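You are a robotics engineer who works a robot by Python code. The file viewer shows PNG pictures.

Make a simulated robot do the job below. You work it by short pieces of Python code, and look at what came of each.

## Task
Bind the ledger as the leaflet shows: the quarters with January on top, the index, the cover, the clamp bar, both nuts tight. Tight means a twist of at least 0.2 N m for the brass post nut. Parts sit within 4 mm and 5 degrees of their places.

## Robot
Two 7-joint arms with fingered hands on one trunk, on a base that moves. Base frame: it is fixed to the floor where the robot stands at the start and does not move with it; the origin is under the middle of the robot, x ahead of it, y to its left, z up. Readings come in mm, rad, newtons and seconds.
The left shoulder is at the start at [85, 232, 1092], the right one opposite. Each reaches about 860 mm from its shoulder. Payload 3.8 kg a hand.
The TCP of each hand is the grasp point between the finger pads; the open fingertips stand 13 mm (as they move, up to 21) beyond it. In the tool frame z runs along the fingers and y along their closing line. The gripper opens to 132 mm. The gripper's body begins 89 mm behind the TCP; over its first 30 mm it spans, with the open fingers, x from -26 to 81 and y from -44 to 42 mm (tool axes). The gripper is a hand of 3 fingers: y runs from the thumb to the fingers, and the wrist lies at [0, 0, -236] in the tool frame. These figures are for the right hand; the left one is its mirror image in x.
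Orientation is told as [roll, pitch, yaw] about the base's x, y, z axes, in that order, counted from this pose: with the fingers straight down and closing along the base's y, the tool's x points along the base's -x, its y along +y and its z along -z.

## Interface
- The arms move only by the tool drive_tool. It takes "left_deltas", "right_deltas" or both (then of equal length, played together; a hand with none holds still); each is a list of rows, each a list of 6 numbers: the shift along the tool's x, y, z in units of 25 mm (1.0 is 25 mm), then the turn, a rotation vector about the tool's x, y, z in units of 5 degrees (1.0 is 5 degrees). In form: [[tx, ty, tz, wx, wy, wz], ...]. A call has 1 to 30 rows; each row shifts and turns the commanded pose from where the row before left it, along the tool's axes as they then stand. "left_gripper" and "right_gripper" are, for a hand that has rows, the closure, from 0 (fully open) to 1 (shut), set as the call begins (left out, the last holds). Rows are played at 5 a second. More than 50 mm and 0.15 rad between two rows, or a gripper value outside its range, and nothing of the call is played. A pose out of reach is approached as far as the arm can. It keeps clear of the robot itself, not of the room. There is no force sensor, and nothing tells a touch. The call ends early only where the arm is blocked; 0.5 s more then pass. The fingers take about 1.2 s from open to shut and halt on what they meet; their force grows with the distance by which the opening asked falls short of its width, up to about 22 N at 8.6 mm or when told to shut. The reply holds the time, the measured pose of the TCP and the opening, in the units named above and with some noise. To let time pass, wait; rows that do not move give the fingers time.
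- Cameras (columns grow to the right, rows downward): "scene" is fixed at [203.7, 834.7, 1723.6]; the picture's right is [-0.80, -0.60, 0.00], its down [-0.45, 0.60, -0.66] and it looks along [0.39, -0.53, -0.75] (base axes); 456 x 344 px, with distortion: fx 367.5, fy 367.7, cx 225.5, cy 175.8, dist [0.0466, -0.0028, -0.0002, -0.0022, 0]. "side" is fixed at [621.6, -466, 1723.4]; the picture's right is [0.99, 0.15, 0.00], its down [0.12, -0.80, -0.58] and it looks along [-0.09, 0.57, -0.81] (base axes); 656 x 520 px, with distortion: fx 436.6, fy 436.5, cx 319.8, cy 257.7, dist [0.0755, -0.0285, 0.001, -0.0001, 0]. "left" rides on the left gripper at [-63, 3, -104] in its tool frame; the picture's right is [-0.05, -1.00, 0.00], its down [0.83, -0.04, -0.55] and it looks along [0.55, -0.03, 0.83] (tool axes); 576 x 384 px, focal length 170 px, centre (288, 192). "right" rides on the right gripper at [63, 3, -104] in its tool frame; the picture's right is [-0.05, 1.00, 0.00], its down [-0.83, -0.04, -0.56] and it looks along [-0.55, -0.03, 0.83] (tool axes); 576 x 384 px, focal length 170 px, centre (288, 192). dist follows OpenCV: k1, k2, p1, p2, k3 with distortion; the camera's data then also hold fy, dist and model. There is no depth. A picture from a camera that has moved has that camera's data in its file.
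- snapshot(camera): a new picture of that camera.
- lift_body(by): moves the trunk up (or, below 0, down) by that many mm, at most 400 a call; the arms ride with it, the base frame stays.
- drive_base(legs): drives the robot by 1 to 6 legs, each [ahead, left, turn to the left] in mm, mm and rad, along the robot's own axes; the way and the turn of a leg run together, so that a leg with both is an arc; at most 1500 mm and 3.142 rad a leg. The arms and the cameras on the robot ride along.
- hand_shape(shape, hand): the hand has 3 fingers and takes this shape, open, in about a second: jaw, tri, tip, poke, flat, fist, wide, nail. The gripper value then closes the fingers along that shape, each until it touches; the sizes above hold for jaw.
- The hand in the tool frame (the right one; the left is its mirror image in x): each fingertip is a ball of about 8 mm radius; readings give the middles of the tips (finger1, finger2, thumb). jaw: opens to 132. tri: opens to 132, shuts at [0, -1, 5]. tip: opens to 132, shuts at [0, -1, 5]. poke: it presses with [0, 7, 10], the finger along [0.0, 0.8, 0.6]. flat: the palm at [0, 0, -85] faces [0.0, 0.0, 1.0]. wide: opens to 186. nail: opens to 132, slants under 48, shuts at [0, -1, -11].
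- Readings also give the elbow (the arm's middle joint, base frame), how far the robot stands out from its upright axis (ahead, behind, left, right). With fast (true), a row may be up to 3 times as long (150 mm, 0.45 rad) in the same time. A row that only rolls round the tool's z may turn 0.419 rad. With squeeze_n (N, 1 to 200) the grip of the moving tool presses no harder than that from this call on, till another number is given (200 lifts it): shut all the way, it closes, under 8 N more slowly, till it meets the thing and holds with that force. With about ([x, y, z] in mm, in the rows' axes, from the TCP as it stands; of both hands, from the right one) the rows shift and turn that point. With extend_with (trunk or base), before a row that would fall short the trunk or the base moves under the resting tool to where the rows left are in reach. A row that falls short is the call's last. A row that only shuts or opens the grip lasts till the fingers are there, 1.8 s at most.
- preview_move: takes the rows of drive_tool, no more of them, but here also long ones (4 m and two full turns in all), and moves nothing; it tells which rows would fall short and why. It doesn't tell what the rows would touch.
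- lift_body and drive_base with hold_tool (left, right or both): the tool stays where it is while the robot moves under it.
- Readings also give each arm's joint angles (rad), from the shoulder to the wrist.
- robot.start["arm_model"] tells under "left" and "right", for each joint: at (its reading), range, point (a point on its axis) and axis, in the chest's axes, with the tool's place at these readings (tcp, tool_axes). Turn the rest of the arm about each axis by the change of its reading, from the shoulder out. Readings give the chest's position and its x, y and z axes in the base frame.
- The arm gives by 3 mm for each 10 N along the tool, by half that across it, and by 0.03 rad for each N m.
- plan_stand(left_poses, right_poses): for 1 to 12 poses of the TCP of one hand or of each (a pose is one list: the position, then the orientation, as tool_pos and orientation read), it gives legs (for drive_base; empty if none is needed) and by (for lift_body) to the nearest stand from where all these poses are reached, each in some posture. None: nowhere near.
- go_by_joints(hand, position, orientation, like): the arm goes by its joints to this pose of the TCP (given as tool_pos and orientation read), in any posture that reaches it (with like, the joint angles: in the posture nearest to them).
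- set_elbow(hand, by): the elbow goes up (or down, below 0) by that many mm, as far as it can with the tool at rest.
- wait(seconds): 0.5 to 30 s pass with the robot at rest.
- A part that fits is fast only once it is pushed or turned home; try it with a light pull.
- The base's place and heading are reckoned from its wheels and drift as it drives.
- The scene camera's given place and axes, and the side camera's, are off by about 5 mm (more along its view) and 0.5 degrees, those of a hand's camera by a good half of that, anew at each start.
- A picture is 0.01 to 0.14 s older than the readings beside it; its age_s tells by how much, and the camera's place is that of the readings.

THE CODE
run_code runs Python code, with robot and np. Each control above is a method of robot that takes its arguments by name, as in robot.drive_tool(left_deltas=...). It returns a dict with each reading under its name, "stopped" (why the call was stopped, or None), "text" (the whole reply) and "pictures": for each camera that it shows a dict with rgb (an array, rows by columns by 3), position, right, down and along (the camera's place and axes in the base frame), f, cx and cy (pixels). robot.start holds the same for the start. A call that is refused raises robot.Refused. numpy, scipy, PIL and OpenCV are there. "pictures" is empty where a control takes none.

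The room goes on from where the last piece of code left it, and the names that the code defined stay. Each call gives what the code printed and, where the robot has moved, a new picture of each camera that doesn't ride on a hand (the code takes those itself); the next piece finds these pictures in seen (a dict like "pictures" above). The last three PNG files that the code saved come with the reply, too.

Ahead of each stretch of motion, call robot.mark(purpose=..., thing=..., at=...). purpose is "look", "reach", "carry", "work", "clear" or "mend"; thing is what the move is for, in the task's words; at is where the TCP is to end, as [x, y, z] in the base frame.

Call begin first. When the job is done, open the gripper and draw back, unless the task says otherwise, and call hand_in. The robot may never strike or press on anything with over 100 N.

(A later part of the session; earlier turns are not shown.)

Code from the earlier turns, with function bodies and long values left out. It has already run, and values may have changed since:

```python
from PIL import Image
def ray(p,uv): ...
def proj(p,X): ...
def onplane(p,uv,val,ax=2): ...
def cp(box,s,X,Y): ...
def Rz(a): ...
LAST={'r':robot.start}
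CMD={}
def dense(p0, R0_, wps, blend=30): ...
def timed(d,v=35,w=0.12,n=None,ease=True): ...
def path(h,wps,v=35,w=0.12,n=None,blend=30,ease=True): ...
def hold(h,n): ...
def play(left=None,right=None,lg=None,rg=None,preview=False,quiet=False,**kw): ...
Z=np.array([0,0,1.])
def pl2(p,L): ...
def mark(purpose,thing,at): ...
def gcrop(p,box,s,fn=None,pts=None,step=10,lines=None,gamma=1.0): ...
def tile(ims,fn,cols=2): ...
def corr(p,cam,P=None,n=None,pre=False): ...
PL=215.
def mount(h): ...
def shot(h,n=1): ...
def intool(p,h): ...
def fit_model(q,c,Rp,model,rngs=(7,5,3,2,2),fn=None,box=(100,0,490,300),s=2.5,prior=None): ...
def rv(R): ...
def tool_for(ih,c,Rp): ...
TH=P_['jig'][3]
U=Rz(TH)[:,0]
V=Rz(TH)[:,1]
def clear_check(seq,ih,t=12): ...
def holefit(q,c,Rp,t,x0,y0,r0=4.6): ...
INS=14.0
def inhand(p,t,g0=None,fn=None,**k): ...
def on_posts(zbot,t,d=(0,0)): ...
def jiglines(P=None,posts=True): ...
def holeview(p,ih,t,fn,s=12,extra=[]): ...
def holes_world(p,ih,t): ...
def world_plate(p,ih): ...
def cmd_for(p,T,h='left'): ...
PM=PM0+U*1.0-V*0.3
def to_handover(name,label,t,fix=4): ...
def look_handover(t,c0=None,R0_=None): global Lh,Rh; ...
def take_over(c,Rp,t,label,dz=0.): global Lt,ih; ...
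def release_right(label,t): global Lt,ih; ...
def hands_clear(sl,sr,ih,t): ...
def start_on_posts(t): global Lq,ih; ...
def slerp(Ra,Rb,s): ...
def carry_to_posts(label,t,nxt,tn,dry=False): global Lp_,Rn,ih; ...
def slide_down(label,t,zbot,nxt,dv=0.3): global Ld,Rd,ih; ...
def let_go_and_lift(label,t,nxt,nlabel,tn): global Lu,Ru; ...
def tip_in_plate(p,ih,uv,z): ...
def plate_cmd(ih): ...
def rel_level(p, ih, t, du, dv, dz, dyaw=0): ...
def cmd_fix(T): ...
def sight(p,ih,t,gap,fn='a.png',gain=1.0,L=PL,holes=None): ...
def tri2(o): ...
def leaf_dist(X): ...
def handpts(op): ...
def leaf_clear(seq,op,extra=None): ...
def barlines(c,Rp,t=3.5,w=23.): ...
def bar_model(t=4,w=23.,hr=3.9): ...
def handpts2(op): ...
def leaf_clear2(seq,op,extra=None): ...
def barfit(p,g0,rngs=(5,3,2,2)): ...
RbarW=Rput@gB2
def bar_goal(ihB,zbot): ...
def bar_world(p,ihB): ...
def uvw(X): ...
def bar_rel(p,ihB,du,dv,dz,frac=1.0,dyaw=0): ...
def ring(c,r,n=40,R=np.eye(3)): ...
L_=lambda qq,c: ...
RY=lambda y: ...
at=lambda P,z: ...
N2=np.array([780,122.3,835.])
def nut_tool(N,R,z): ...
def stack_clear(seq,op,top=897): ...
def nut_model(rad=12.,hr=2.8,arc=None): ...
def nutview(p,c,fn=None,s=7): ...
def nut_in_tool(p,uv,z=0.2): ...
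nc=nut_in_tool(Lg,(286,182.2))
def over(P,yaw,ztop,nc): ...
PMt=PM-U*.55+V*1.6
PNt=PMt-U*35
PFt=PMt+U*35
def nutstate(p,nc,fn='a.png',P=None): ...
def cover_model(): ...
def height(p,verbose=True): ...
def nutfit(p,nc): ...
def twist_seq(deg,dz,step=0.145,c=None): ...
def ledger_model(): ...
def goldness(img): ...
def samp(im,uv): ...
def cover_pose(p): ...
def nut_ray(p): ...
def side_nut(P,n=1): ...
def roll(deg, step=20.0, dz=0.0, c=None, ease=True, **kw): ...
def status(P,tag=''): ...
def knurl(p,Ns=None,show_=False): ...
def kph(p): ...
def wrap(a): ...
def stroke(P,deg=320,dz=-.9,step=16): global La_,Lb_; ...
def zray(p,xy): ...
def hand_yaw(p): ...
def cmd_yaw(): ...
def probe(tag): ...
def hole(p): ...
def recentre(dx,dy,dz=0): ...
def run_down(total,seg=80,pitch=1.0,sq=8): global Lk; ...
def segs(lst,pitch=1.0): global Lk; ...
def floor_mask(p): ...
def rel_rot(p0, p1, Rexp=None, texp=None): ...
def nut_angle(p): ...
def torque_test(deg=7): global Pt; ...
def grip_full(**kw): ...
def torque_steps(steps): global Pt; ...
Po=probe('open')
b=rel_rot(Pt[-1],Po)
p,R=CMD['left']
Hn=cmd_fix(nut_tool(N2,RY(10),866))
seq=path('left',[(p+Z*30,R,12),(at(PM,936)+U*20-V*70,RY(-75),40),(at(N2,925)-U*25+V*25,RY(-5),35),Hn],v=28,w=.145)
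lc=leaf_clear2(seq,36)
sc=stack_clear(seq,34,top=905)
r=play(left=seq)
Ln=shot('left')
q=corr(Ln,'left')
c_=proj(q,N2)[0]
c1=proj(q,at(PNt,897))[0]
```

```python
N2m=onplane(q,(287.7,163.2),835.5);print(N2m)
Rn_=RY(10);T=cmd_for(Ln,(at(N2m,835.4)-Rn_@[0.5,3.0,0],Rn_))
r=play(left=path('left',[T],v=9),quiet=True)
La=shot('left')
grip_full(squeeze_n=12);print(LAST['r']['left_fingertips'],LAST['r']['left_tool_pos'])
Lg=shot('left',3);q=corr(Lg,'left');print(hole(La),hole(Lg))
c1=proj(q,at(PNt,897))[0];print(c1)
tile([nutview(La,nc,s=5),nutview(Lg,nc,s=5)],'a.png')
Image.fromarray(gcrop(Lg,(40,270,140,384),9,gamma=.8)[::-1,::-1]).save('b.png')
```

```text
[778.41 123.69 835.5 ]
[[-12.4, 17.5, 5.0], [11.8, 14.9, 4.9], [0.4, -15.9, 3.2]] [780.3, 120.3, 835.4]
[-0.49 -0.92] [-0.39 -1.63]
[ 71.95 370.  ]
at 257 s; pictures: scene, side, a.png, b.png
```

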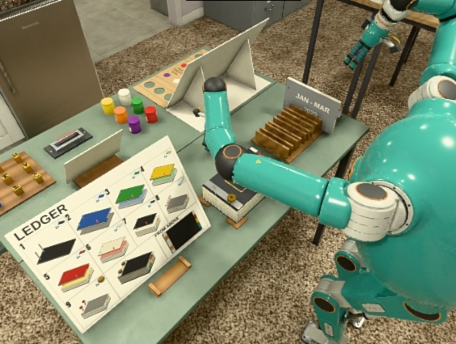

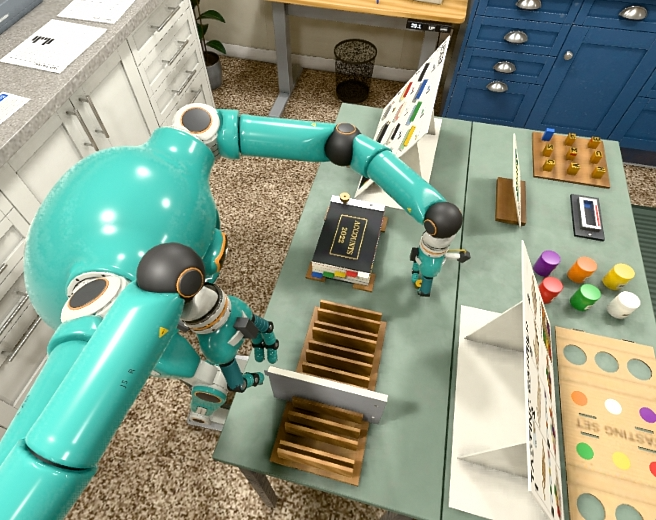

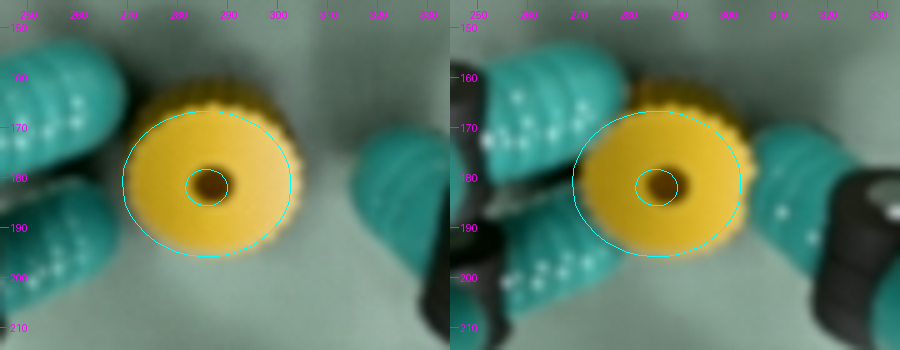

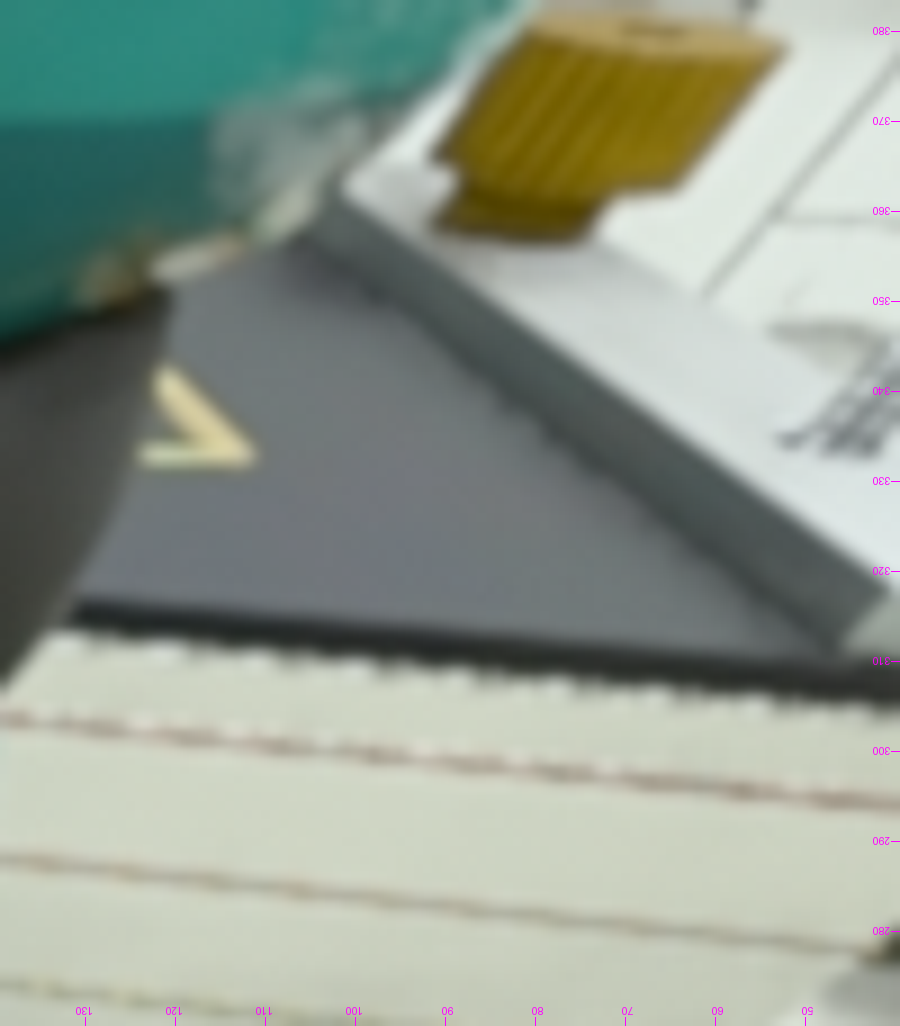

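```python
pix=lambda X,Y:cp((40,270),9,900-X,1026-Y)
# heights on the vertical line through the post, and at the bar's inner far corner
def on_vertical(q,uv,P):
    o,d=ray(q,uv);s=((P-o)[:2]@d[:2])/(d[:2]@d[:2]);X=o+d*s;return X[2].round(1),np.linalg.norm((X-P)[:2]).round(1)
print('nut top centre',on_vertical(q,pix(658,31),PNt),'boss foot centre',on_vertical(q,pix(512,229),PNt))
Pc=PMt+U*70-V*11.5
print('bar corner top',on_vertical(q,pix(888,592),Pc),'bottom',on_vertical(q,pix(838,648),Pc))
Pc2=PMt-U*70-V*11.5
print('bar near corner top',on_vertical(q,pix(338,190),Pc2),'bottom',on_vertical(q,pix(303,232),Pc2))
```

```text
nut top centre (np.float64(903.7), np.float64(1.3)) boss foot centre (np.float64(888.0), np.float64(1.5))
bar corner top (np.float64(887.4), np.float64(2.7)) bottom (np.float64(883.5), np.float64(2.3))
bar near corner top (np.float64(884.9), np.float64(5.6)) bottom (np.float64(880.8), np.float64(4.8))
at 257 s; pictures: none, as the robot has not moved
```

```python
h=hole(Lg);nc2=nc+[h[0],h[1],0];print(nc2)
p,R=CMD['left']
Hn=cmd_fix(over(PFt,15,950,nc2))
seq=path('left',[(p+Z*90,R,40),Hn],v=28,w=.12)
lc=leaf_clear2(seq,20);print(lc,stack_clear(seq,20,905),leaf_clear2([over(PFt,y,905,nc2) for y in (20,15,0,-20,-40)],31));assert min(lc)>15
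mark('carry','brass post nut',at(PFt,908))
r=play(left=seq);print(r['left_fingertips'])
Lh2=shot('left');q=corr(Lh2,'left');qt=intool(Lh2,'left');print(hole(Lh2))
m=bar_model(hr=3.7);m=[a[m[3]<2] for a in m]
cbar,Rbr=fit_model(q,at(PMt,886),RbarW,m,rngs=(4,3,2,2),prior=np.array([.02,.02,.02,3,3,.02]));print(cbar-at(PMt,0),rv(Rbr@RbarW.T))
c_,yw,sc=cover_pose(Lh2);pf=c_+Rz(yw)@(V*(PL/2-INS+.4)+U*34.5);print('post from cover',pf-at(PFt,0),sc)
tile([gcrop(q,(245,90,345,230),6,lines=pl2(q,barlines(cbar,Rbr,4)[:1])+[proj(qt,ring(nc2,12)),proj(qt,ring(nc2,3))]),gcrop(q,(272,135,306,175),18,step=5,lines=pl2(q,[ring(at(PFt,896),2)]))],'a.png')
```

```text
[0.06 2.05 0.2 ]
[199, 200, 204, 191, 170, 145, 122, 100, 78, 56, 39, 29, 20] [89, 93, 96, 93, 80, 66, 54, 46, 44, 32, 28, 31, 32] [16, 14, 12, 13, 13]
t 260.3 stopped None
left [640.8 308.6 953.2] dev [0.75 0.44 3.3 ] [ 0.36  0.1  -0.15] open 17.8 q [ 1.84  1.37 -1.02  1.86 -1.37  1.76 -0.45]
right [ 498.6 -230.3 1091.2] dev [-1.4 -0.3  1.2] [0.03 0.35 0.05] open 15.6 q [ 2.4   1.83 -1.06  2.37  2.07 -1.79 -0.33]
[[-12.4, 17.5, 5.0], [11.8, 14.9, 4.9], [0.4, -15.9, 3.2]]
[-0.49 -1.61]
fit: n 82 inliers 56 median 0.53
[ -3.51  -4.63 874.92] [-0.02 -0.07  1.47]
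post from cover [ -0.99  -0.87 882.33] 0.7116062726248886
at 260 s; pictures: scene, side, a.png
```

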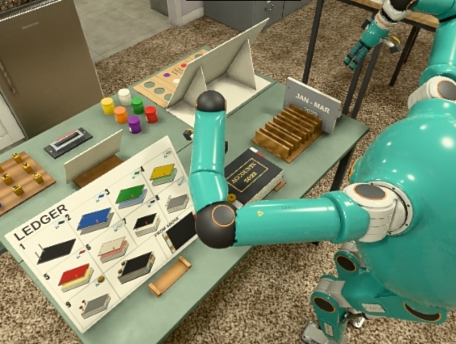

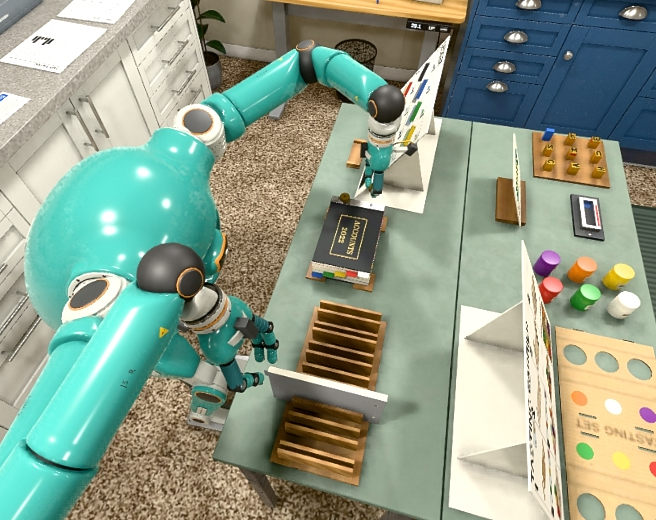

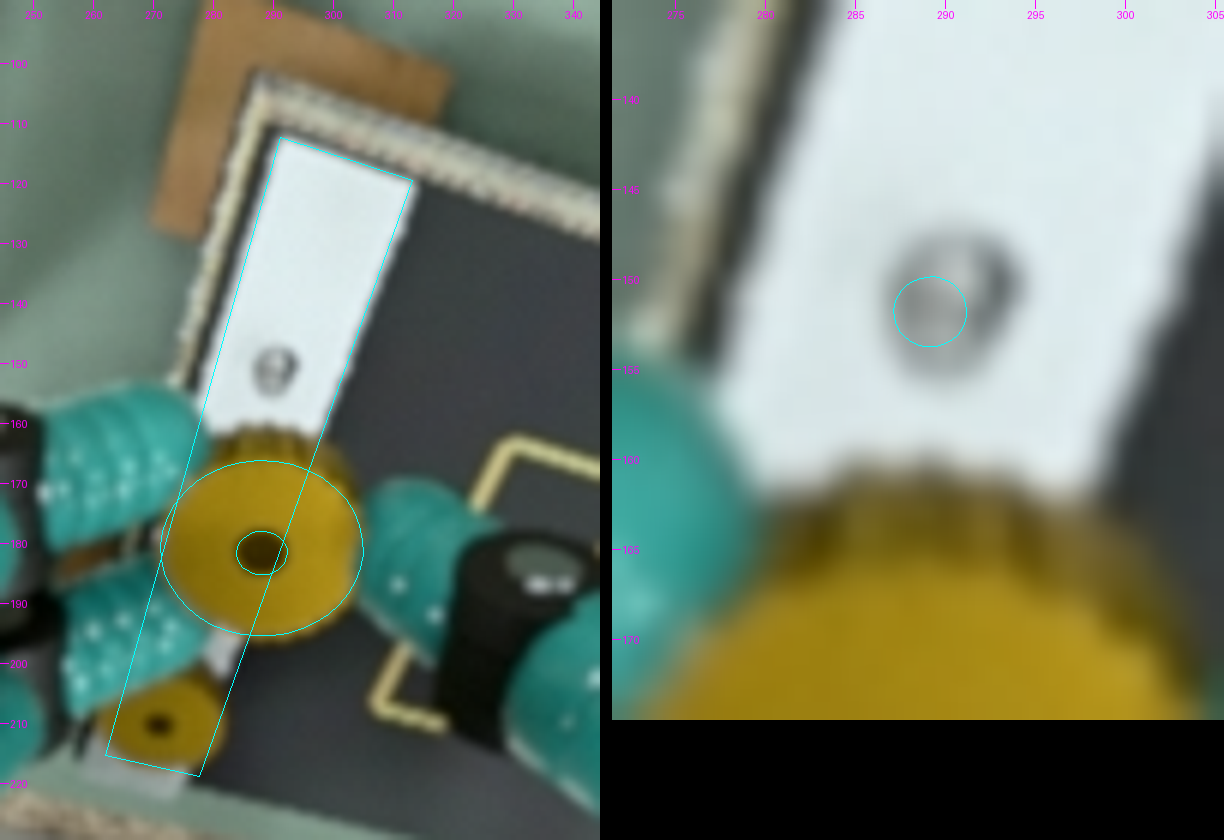

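```python
dv=Lh2['T'][0]-CMD['left'][0];print(dv)
Tv=over(PFt+[-1.0,-0.85,0],15,906.8,nc2);T=cmd_for(Lh2,Tv);T=(T[0]+Z*(dv[2]-1.6),T[1])
sq=path('left',[(T[0]+Z*8,T[1])],v=14)
r=play(left=sq+timed(dense(*sq[-1],[T]),n=4,ease=False));print(r['left_fingertips'])
Lk=shot('left');print('hole',hole(Lk),'dev',Lk['T'][0]-CMD['left'][0],'z over bar',zray(Lk,(34.5,.4)));o,d,sc=nut_ray(Lk);print(o+d*(20.3-o[2])/d[2],sc)
side_nut(PFt)
tile([gcrop(Lk,(200,70,380,260),3.2,step=50),nutview(Lk,nc2)],'a.png')
```

```text
[0.85 0.42 3.34]
t 262.3 stopped None
left [639.8 306.5 908.9] dev [0.35 0.01 3.5 ] [ 0.54 -0.27  0.04] open 16.7 q [ 1.74  1.37 -1.05  1.92 -1.45  1.66 -0.44]
right [ 498.5 -230.1 1091.4] dev [-1.5 -0.1  1.4] [0.02 0.23 0.05] open 15.6 q [ 2.37  1.83 -1.04  2.37  2.06 -1.78 -0.33]
[[-12.5, 15.6, 5.2], [11.8, 14.9, 4.9], [0.4, -16.9, 3.8]]
hole [-0.38 -2.19] dev [0.15 0.34 3.25] z over bar 21.217256558234638
[33.93  0.43 20.3 ] 0.6243469154545953
side camera: nut top z 896.5, u off -6.1
at 262 s; pictures: scene, side, a.png
```

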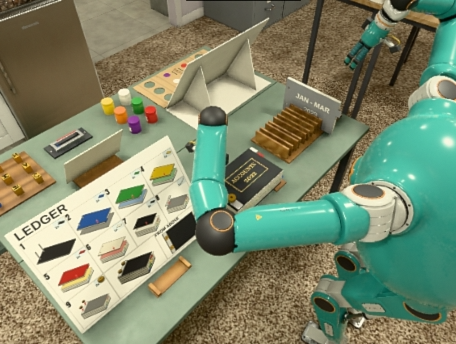

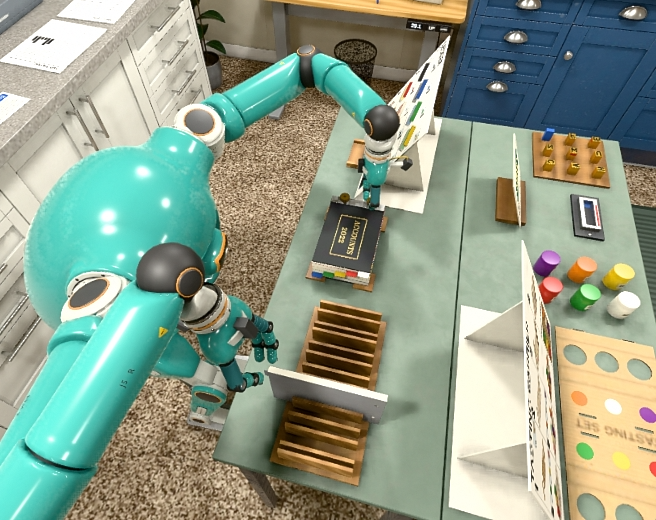

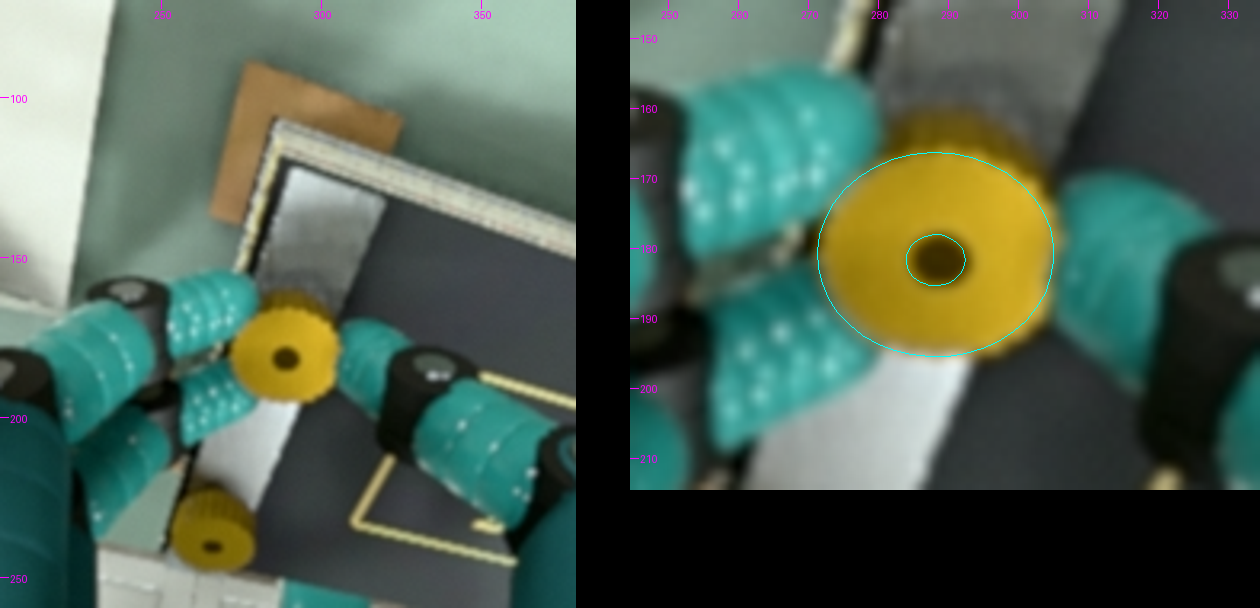

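```python
nct=np.array([-.6,1.5,.2])
mark('work','brass post nut',CMD['left'][0])
p,R=CMD['left']
r=play(left=[(p-Z*1.6,R)],quiet=True);Lk=shot('left');print('pressed: hole',hole(Lk),'tool z',Lk['T'][0][2],'dev',Lk['T'][0]-CMD['left'][0])
roll(145,step=14,dz=-.2)
Lk=shot('left');print('turned: hole',hole(Lk),'tool z',Lk['T'][0][2],'dev',Lk['T'][0]-CMD['left'][0],LAST['r']['left_joint angles'],LAST['r']['left_fingertips'])
o,d,sc=nut_ray(Lk);print('z over bar',zray(Lk,(34.5,.4)),o+d*(20-o[2])/d[2],sc);side_nut(PFt)
tile([gcrop(Lk,(200,70,380,260),3.2,step=50),nutview(Lk,nc2)],'a.png')
```

```text
pressed: hole [-0.23 -2.21] tool z 908.268516891681 dev [0.06 0.27 4.47]
turned: hole [ 0.54 -2.62] tool z 907.2730814976214 dev [1.39 0.27 3.7 ] [1.688, 1.365, -0.977, 1.913, -1.464, 1.686, -2.978] [[-12.5, 15.6, 5.2], [11.8, 14.9, 4.9], [0.4, -16.9, 3.8]]
z over bar 20.98524489955446 [35.17  0.65 20.  ] 0.5903339391162337
side camera: nut top z 905.4, u off -0.7
at 265 s; pictures: scene, side, a.png
```

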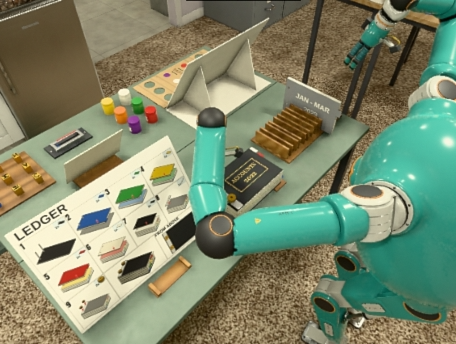

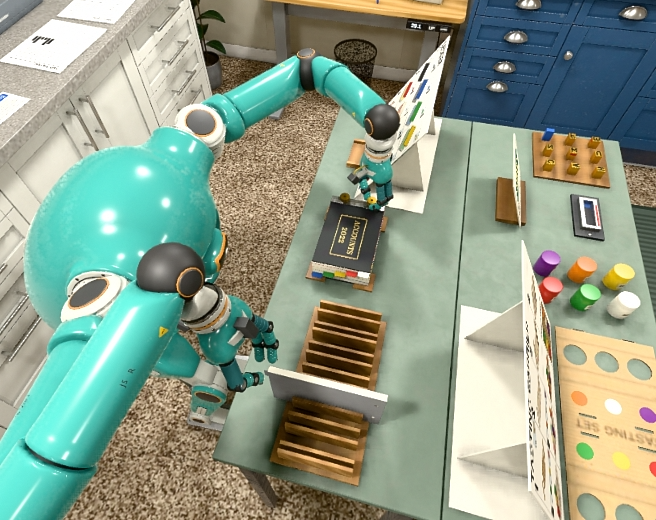

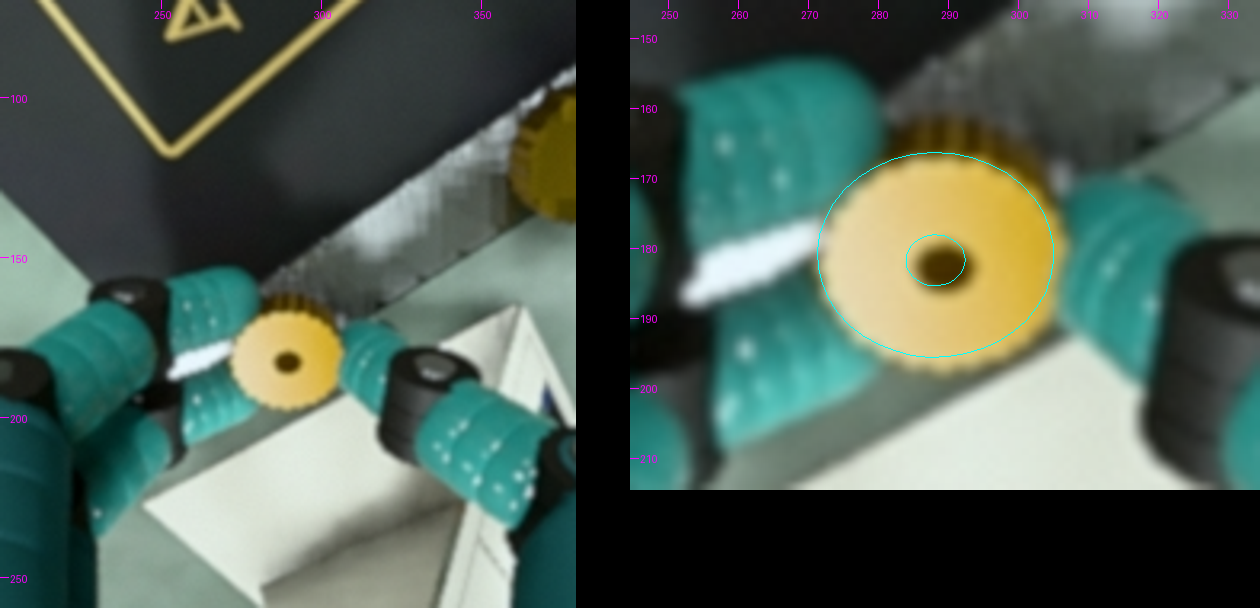

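```python
p,R=CMD['left']
r=play(left=path('left',[(p+Z*4.2,R)],n=2,ease=False),quiet=True)
Lk=shot('left');print('pull: hole',hole(Lk),'tool z',Lk['T'][0][2],'dev',Lk['T'][0]-CMD['left'][0],'z over bar',zray(Lk,(34.5,.4)));side_nut(PFt);
```

```text
pull: hole [ 0.1  -2.79] tool z 908.4495383596226 dev [2.06 0.47 0.67] z over bar 21.015911243656717
side camera: nut top z 905.5, u off -0.1
at 266 s; pictures: scene, side
```

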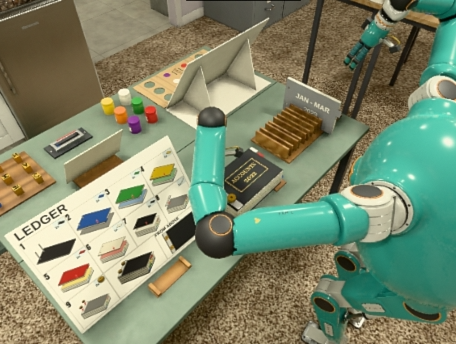

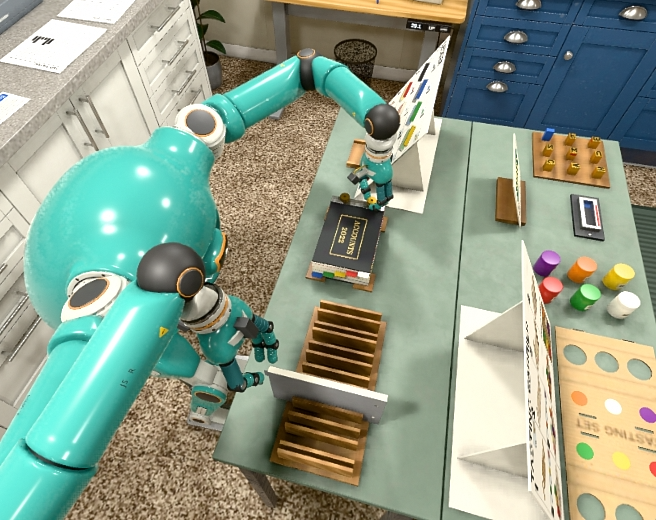

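```python
mark('work','far nut',[640,310,906])
def stroke(check=True,deg=145,dz0=0.):
    global Lk
    play(left=[recentre(0,0,dz0)],lg=1-31/186,quiet=True)
    roll(-deg,step=23.5)
    Lk=shot('left');h0=hole(Lk);z0=zray(Lk,(34.5,.4));d0=Lk['T'][0]-CMD['left'][0]
    print('open: hole',h0,'z %.1f'%z0,'dev',d0)
    return h0
h0=stroke(dz0=-1.0)
print(LAST['r']['left_fingertips'],LAST['r']['left_joint angles'])
from PIL import Image
Image.fromarray(Lk['rgb']).resize((1152,768)).save('l.png')
```

```text
open: hole [ 0.05 -2.22] z 21.0 dev [1.12 0.28 0.86]
[[-12.1, 23.3, 4.9], [11.5, 23.6, 5.3], [0.2, -24.9, 4.0]] [1.738, 1.372, -1.042, 1.913, -1.445, 1.662, -0.445]
Traceback (most recent call last):
  File "code109", line 12, in <module>
    Image.fromarray(Lk['rgb']).resize((1152,768)).save('l.png')
    ~~~~~~~~~~~~~~~^^^^^^^^^^^
TypeError: Cannot handle this data type: (1, 1, 3), <f8
at 269 s; pictures: scene, side
```

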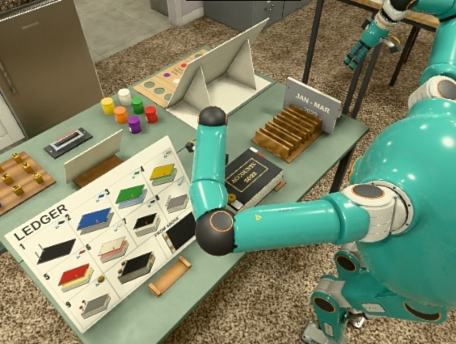

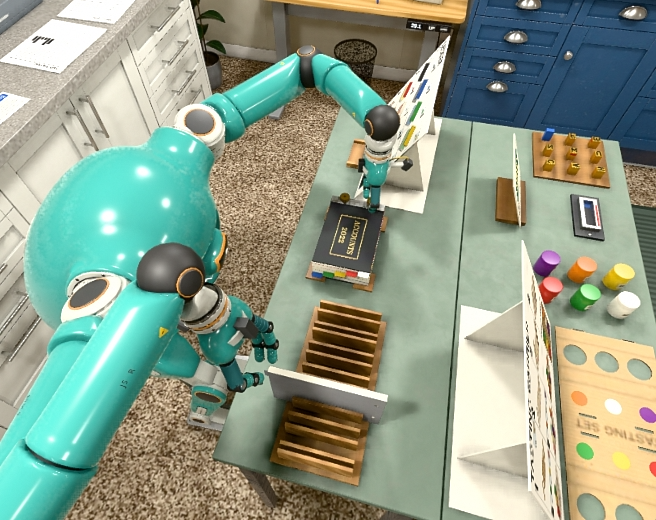

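```python
Image.fromarray(np.clip(Lk['rgb'],0,255).astype(np.uint8)).resize((1152,768)).save('l.png')
print(Lk['rgb'].max(), nc, nct)
```

```text
255.0 [0.45 3.68 0.2 ] [-0.6  1.5  0.2]
at 269 s; pictures: l.png
```

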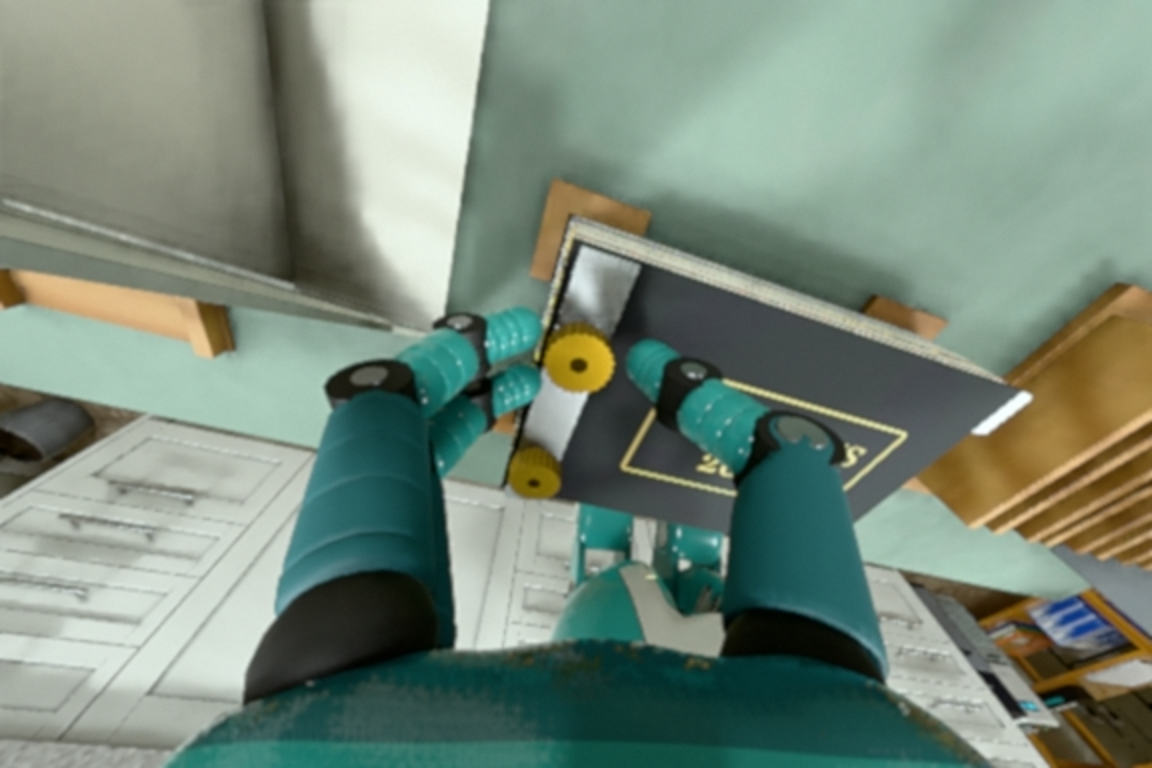

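```python
tot2=145
def st(tag):
    global Lk
    Lk=shot('left');h=hole(Lk);r=LAST['r'];f=np.array(r['left_fingertips'])
    z=zray(Lk,(34.5,.4))
    print(tag,'hole',h,'z %.1f'%z,'knurl %.1f'%(kph(Lk)/24),'tips y',f[:,1],'q7 %.2f'%r['left_joint angles'][6],'dev',Lk['T'][0]-CMD['left'][0])
    return h,f,z
def fwd(deg=145):
    global tot2
    play(left=hold('left',1),lg=1.0,squeeze_n=8,quiet=True)
    roll(deg,step=20,dz=-deg/360);tot2+=deg
    h,f,z=st('turned %d'%tot2)
    return abs(f[0,1]-f[1,1])<6 and abs(h[0])<2.5
def back(deg=145):
    play(left=hold('left',1),lg=1-31/186,quiet=True)
    roll(-deg,step=23.5)
    h,f,z=st('  back')
    return abs(h[0]-.3)<1.5 and abs(h[1]+2.2)<2.5
for i in range(3):
    if not fwd(): print('check fwd');break
    if not back(): print('check back');break
```

```text
turned 290 hole [ 0.73 -2.28] z 20.6 knurl -7.0 tips y [ 16.6  14.9 -16.5] q7 -2.98 dev [0.82 0.64 1.22]
  back hole [-0.87 -3.16] z 20.4 knurl -2.8 tips y [ 24.1  24.1 -26.1] q7 -0.44 dev [0.25 0.98 2.05]
turned 435 hole [-0.03 -2.17] z 20.3 knurl 3.7 tips y [ 16.4  16.1 -16.5] q7 -2.99 dev [1.25 2.06 0.72]
  back hole [-0.4  -1.84] z 20.0 knurl -7.3 tips y [ 22.6  22.8 -24.2] q7 -0.44 dev [ 0.19 -0.14  0.22]
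turned 580 hole [ 0.46 -2.26] z 19.7 knurl -5.8 tips y [ 16.2  14.2 -16.8] q7 -2.98 dev [2.03 0.53 0.72]
  back hole [-0.28 -2.23] z 19.6 knurl -0.4 tips y [ 22.6  22.6 -24.5] q7 -0.44 dev [ 0.92 -0.35  0.52]
at 289 s; pictures: scene, side
```

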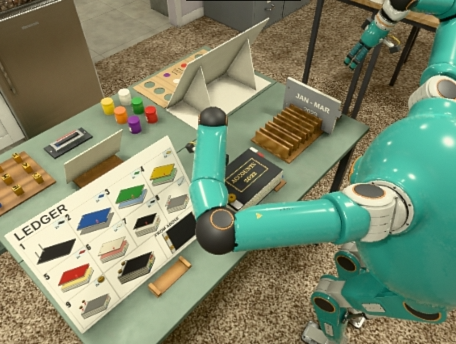

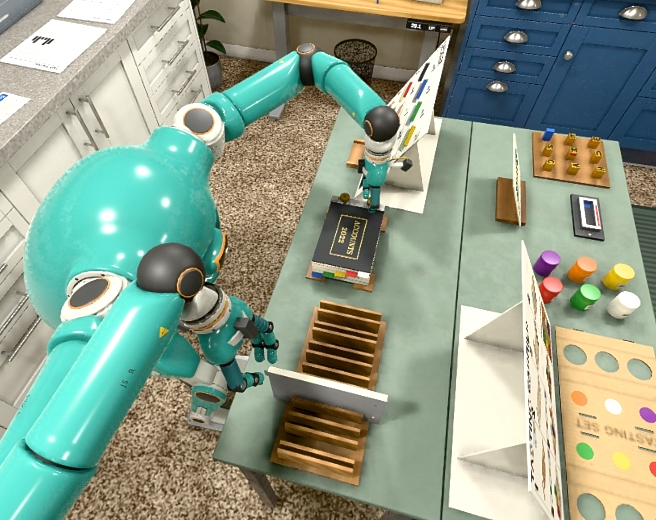

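```python
for i in range(4):
    if not fwd(): print('check fwd');break
    if not back(): print('check back');break
```

```text
turned 725 hole [ 0.43 -1.86] z 19.3 knurl 1.4 tips y [ 16.9  16.1 -16.5] q7 -2.99 dev [0.79 1.69 0.78]
  back hole [ 0.15 -2.65] z 19.3 knurl 5.8 tips y [ 23.1  23.9 -23.8] q7 -0.44 dev [0.93 0.14 0.68]
turned 870 hole [ 0.32 -2.33] z 19.0 knurl -6.6 tips y [ 16.1  15.  -16.4] q7 -2.98 dev [1.84 1.65 0.65]
  back hole [ 0.56 -3.19] z 18.9 knurl -2.3 tips y [ 22.3  24.3 -25.5] q7 -0.44 dev [0.96 0.47 0.5 ]
turned 1015 hole [ 0.74 -2.73] z 18.6 knurl 4.5 tips y [ 16.   13.2 -17. ] q7 -2.98 dev [ 2.89  1.12 -0.22]
  back hole [ 0.48 -3.12] z 18.3 knurl -5.7 tips y [ 22.8  24.5 -25.1] q7 -0.44 dev [-0.57 -0.32  0.21]
turned 1160 hole [ 1.03 -2.46] z 18.3 knurl -3.7 tips y [ 15.8  14.8 -17.1] q7 -2.98 dev [1.68 0.85 1.05]
  back hole [ 0.49 -2.42] z 18.1 knurl 1.2 tips y [ 22.7  24.1 -24.6] q7 -0.44 dev [ 1.3  -0.83 -0.87]
at 315 s; pictures: scene, side
```

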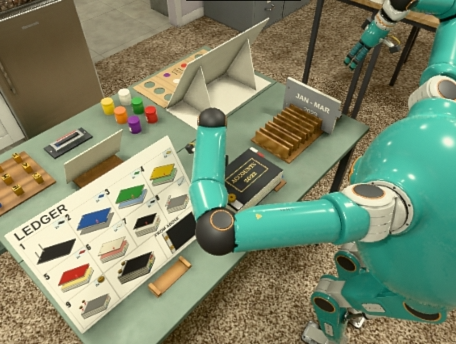

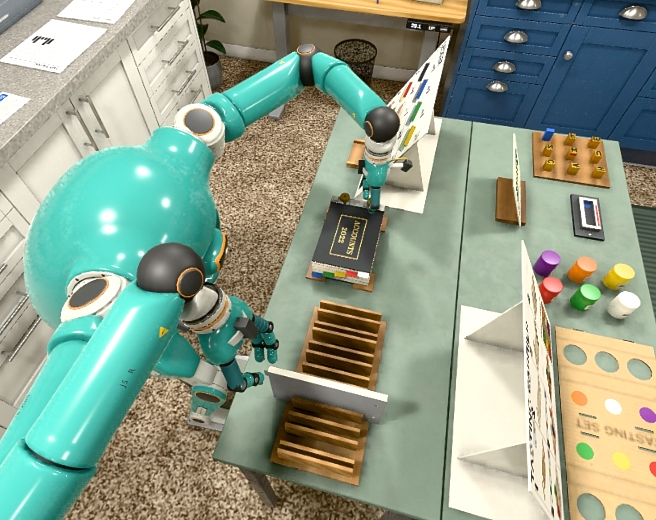

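```python
ok=fwd() and back()
if ok:
    play(left=hold('left',1),lg=1.0,squeeze_n=8,quiet=True)
    st('gripped')
    ok=segs([45,35,35,30]);print(ok)
    st('end')
```

```text
turned 1305 hole [ 2.53 -2.11] z 18.2 knurl -1.8 tips y [ 11.7  13.2 -14.4] q7 -2.98 dev [1.28 0.17 0.11]
at 319 s; pictures: scene, side
```

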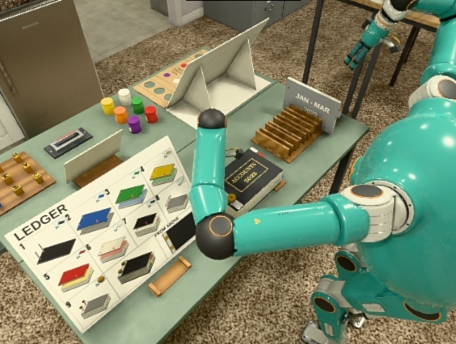

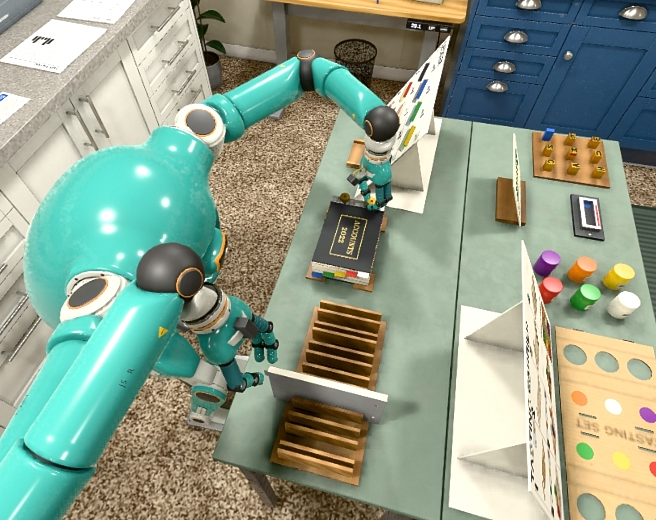

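```python
Lend=Lk
print(back())
def sv(p,fn,box=None,s=2):
    im=Image.fromarray(np.clip(p['rgb'],0,255).astype(np.uint8))
    if box: im=im.crop(box)
    im.resize((im.width*s,im.height*s),Image.BICUBIC).save(fn)
sv(Lend,'a.png',(220,120,360,270),6);sv(Lk,'b.png',(220,120,360,270),6)
```

```text
back hole [ 0.92 -2.28] z 17.3 knurl 3.2 tips y [ 24.   22.5 -25.5] q7 -0.44 dev [ 0.36 -0.34 -0.57]
True
at 323 s; pictures: scene, side, a.png, b.png
```

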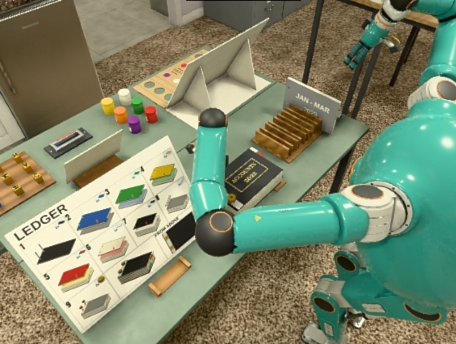

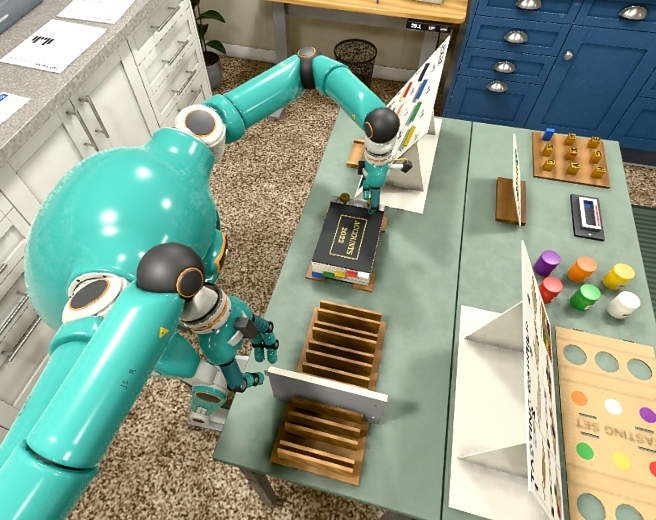

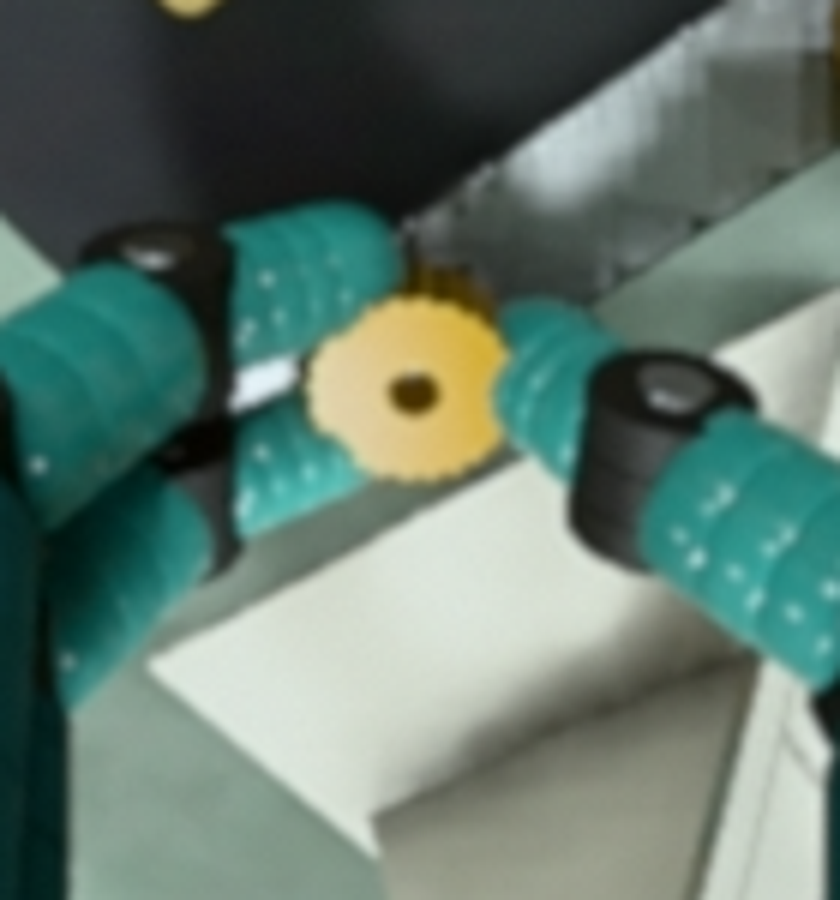

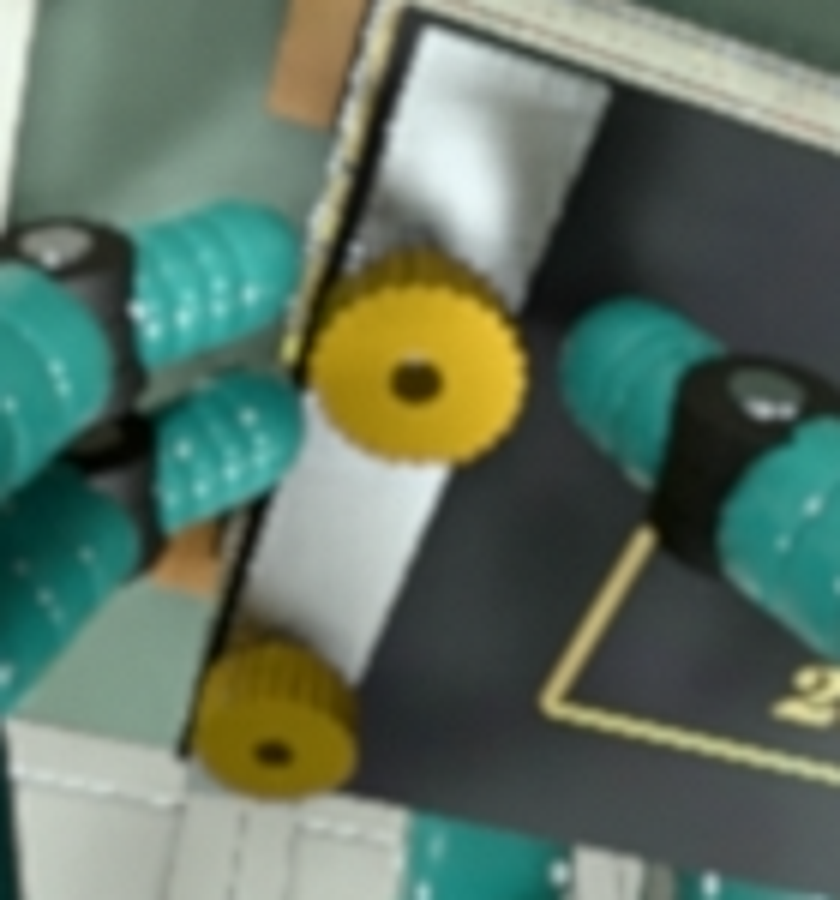

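```python
for i in range(3):
    p=shot('left')
    o,d,sc=nut_ray(p)
    c,yw,sc=cover_pose(p);q=corr(p,'left');Ri=(Rz(TH+yw)).T
    # near nut's hole
    g=p['rgb'][...,0]+p['rgb'][...,1]
    x0,y0=265,245;im=g[y0-4:y0+5,x0-4:x0+5];w=np.clip(np.median(im)-im-15,0,None);yy,xx=np.mgrid[-4:5,-4:5]
    uv=(x0+(w*xx).sum()/w.sum(),y0+(w*yy).sum()/w.sum())
    o2,d2=ray(q,uv);o2=Ri@(o2-c-Z*6)-[0,PL/2-INS,0];d2=Ri@d2
    out=[]
    for z in (16,17,18):
        out.append(((o+d*(z-o[2])/d[2])[:2],(o2+d2*(z-o2[2])/d2[2])[:2]))
    print(uv,hole(p),zray(p,(34.5,.4)),out, 'knurl',kph(p)/24)
```

```text
(np.float64(265.0769230769231), np.float64(245.17221584385763)) [ 0.92 -2.28] 17.266011497542195 [(array([33.69,  0.41]), array([-35.98,  -0.02])), (array([34.26,  0.61]), array([-34.74,   0.18])), (array([34.83,  0.8 ]), array([-33.49,   0.38]))] knurl 3.2193141152950715
(np.float64(265.09261083743843), np.float64(245.1665024630542)) [ 0.93 -2.29] 17.301610651532613 [(array([33.67,  0.41]), array([-35.98,  -0.04])), (array([34.24,  0.6 ]), array([-34.74,   0.16])), (array([34.8,  0.8]), array([-33.49,   0.36]))] knurl 3.1593661631478906
(np.float64(265.0777896995708), np.float64(245.17918454935622)) [ 0.93 -2.29] 17.326183108882475 [(array([33.65,  0.42]), array([-36.02,  -0.03])), (array([34.22,  0.62]), array([-34.77,   0.17])), (array([34.78,  0.82]), array([-33.53,   0.37]))] knurl 3.1617409843206055
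at 323 s; pictures: none, as the robot has not moved
```

```python
mark('work','far nut',[640,310,904])
play(left=[recentre(.7,0,0.3)],quiet=True)
grip_full(squeeze_n=200);P0=probe('grip')
roll(7,step=7.01,ease=False);P1=probe('+7')
w=rel_rot(P0,P1);lag=7+w[0][2];print('lag %.2f deg = %.2f N m'%(lag,np.radians(lag)/.03),w)
```

```text
grip knurl in hand 5.3 deg hole [ 0.07 -2.35] hand yaw lag 0.31 dev(tool) [-0.73 -0.38  0.6 ] tips [[-11.6, 15.7, 5.2], [12.0, 13.6, 3.5], [-1.0, -15.7, 2.4]]
+7 knurl in hand 7.0 deg hole [ 0.02 -2.29] hand yaw lag 0.93 dev(tool) [-0.72 -0.03  0.06] tips [[-11.8, 16.4, 5.3], [12.0, 13.6, 3.5], [-1.0, -15.7, 2.4]]
lag 0.74 deg = 0.43 N m (array([-0.04, -0.08, -6.26]), np.int64(44), np.float64(2.057402742060674))
at 326 s; pictures: scene, side
```

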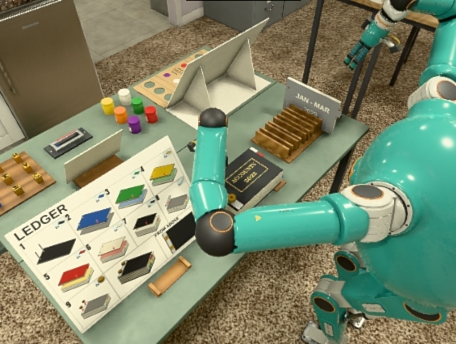

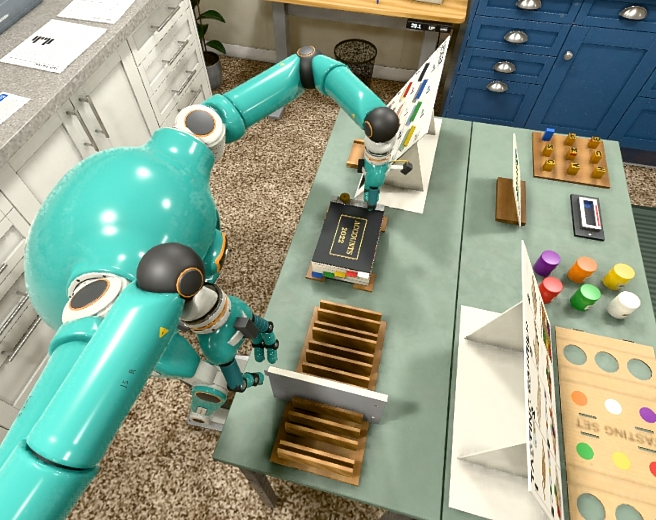

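```python
Ps=[P0,P1];tot=7
for a in (7,7):
    roll(a,step=a+.01,ease=False);tot+=a;Ps.append(probe('+%d'%tot))
    w=rel_rot(Ps[-2],Ps[-1]);print('  step lag %.2f'%(a+w[0][2]),w)
    f=np.array(LAST['r']['left_fingertips'])
    dk=wrap(kph(Ps[-1])-kph(Ps[-2]))/24;print('  slip',dk)
    if f[:2,1].mean()-f[2,1]<28 or abs(dk)>5: break
```

```text
+14 knurl in hand 7.4 deg hole [-0.04 -2.31] hand yaw lag 0.81 dev(tool) [-0.64  0.95 -0.35] tips [[-11.8, 16.4, 5.3], [12.0, 13.6, 3.5], [-1.0, -15.7, 2.4]]
  step lag -0.02 (array([-0.1 , -0.18, -7.02]), np.int64(28), np.float64(3.212604641675455))
  slip 0.41942897884350927
+21 knurl in hand -7.3 deg hole [-0.1  -2.29] hand yaw lag 0.31 dev(tool) [-0.66  0.99 -0.26] tips [[-11.8, 16.4, 5.3], [12.0, 13.6, 3.5], [-1.0, -15.7, 2.4]]
  step lag -0.16 (array([ 0.12, -0.18, -7.16]), np.int64(22), np.float64(0.10845574464667607))
  slip 0.22566910181474498
at 327 s; pictures: scene, side
```

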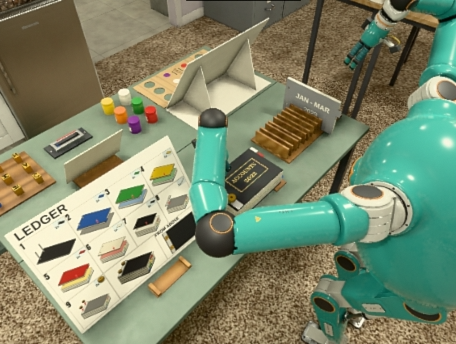

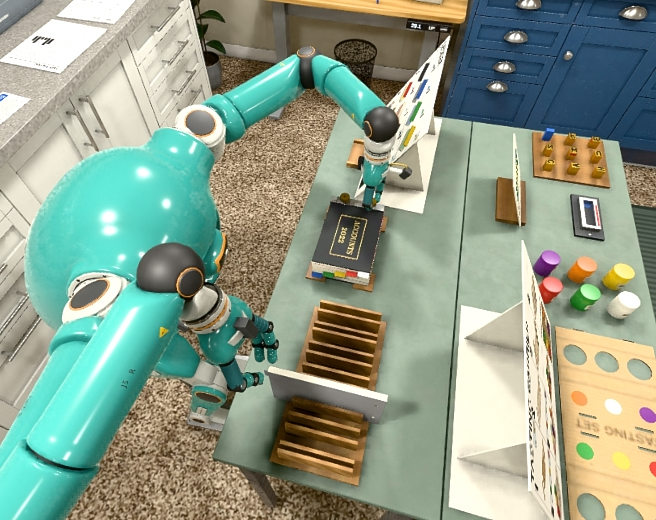

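```python
def go(lst):
    global tot
    for a in lst:
        roll(a,step=a+.01,dz=-a/360*.5,ease=False);tot+=a;Ps.append(probe('+%d'%tot))
        f=np.array(LAST['r']['left_fingertips']);h=hole(Ps[-1]);h0=hole(Ps[-2])
        dk=wrap(kph(Ps[-1])-kph(Ps[-2])-24*3.9*(h[0]-h0[0]))/24;print('  slip %.1f'%dk,'z %.1f'%zray(Ps[-1],(34.5,.4)),'q7 %.2f'%LAST['r']['left_joint angles'][6])
        if f[:2,1].mean()-f[2,1]<28.5 or abs(dk)>2.5 or abs(h[0])>1.8: print('stop');return False
    return True
go([20,20,20,20,20,20])
```

```text
+41 knurl in hand -5.2 deg hole [ 0.4  -1.41] hand yaw lag 0.27 dev(tool) [-0.44  0.53  0.97] tips [[-11.8, 13.7, 4.3], [12.2, 9.8, 2.9], [0.5, -12.3, 2.2]]
  slip 0.2 z 15.8 q7 -1.15
stop
at 327 s; pictures: scene, side
```

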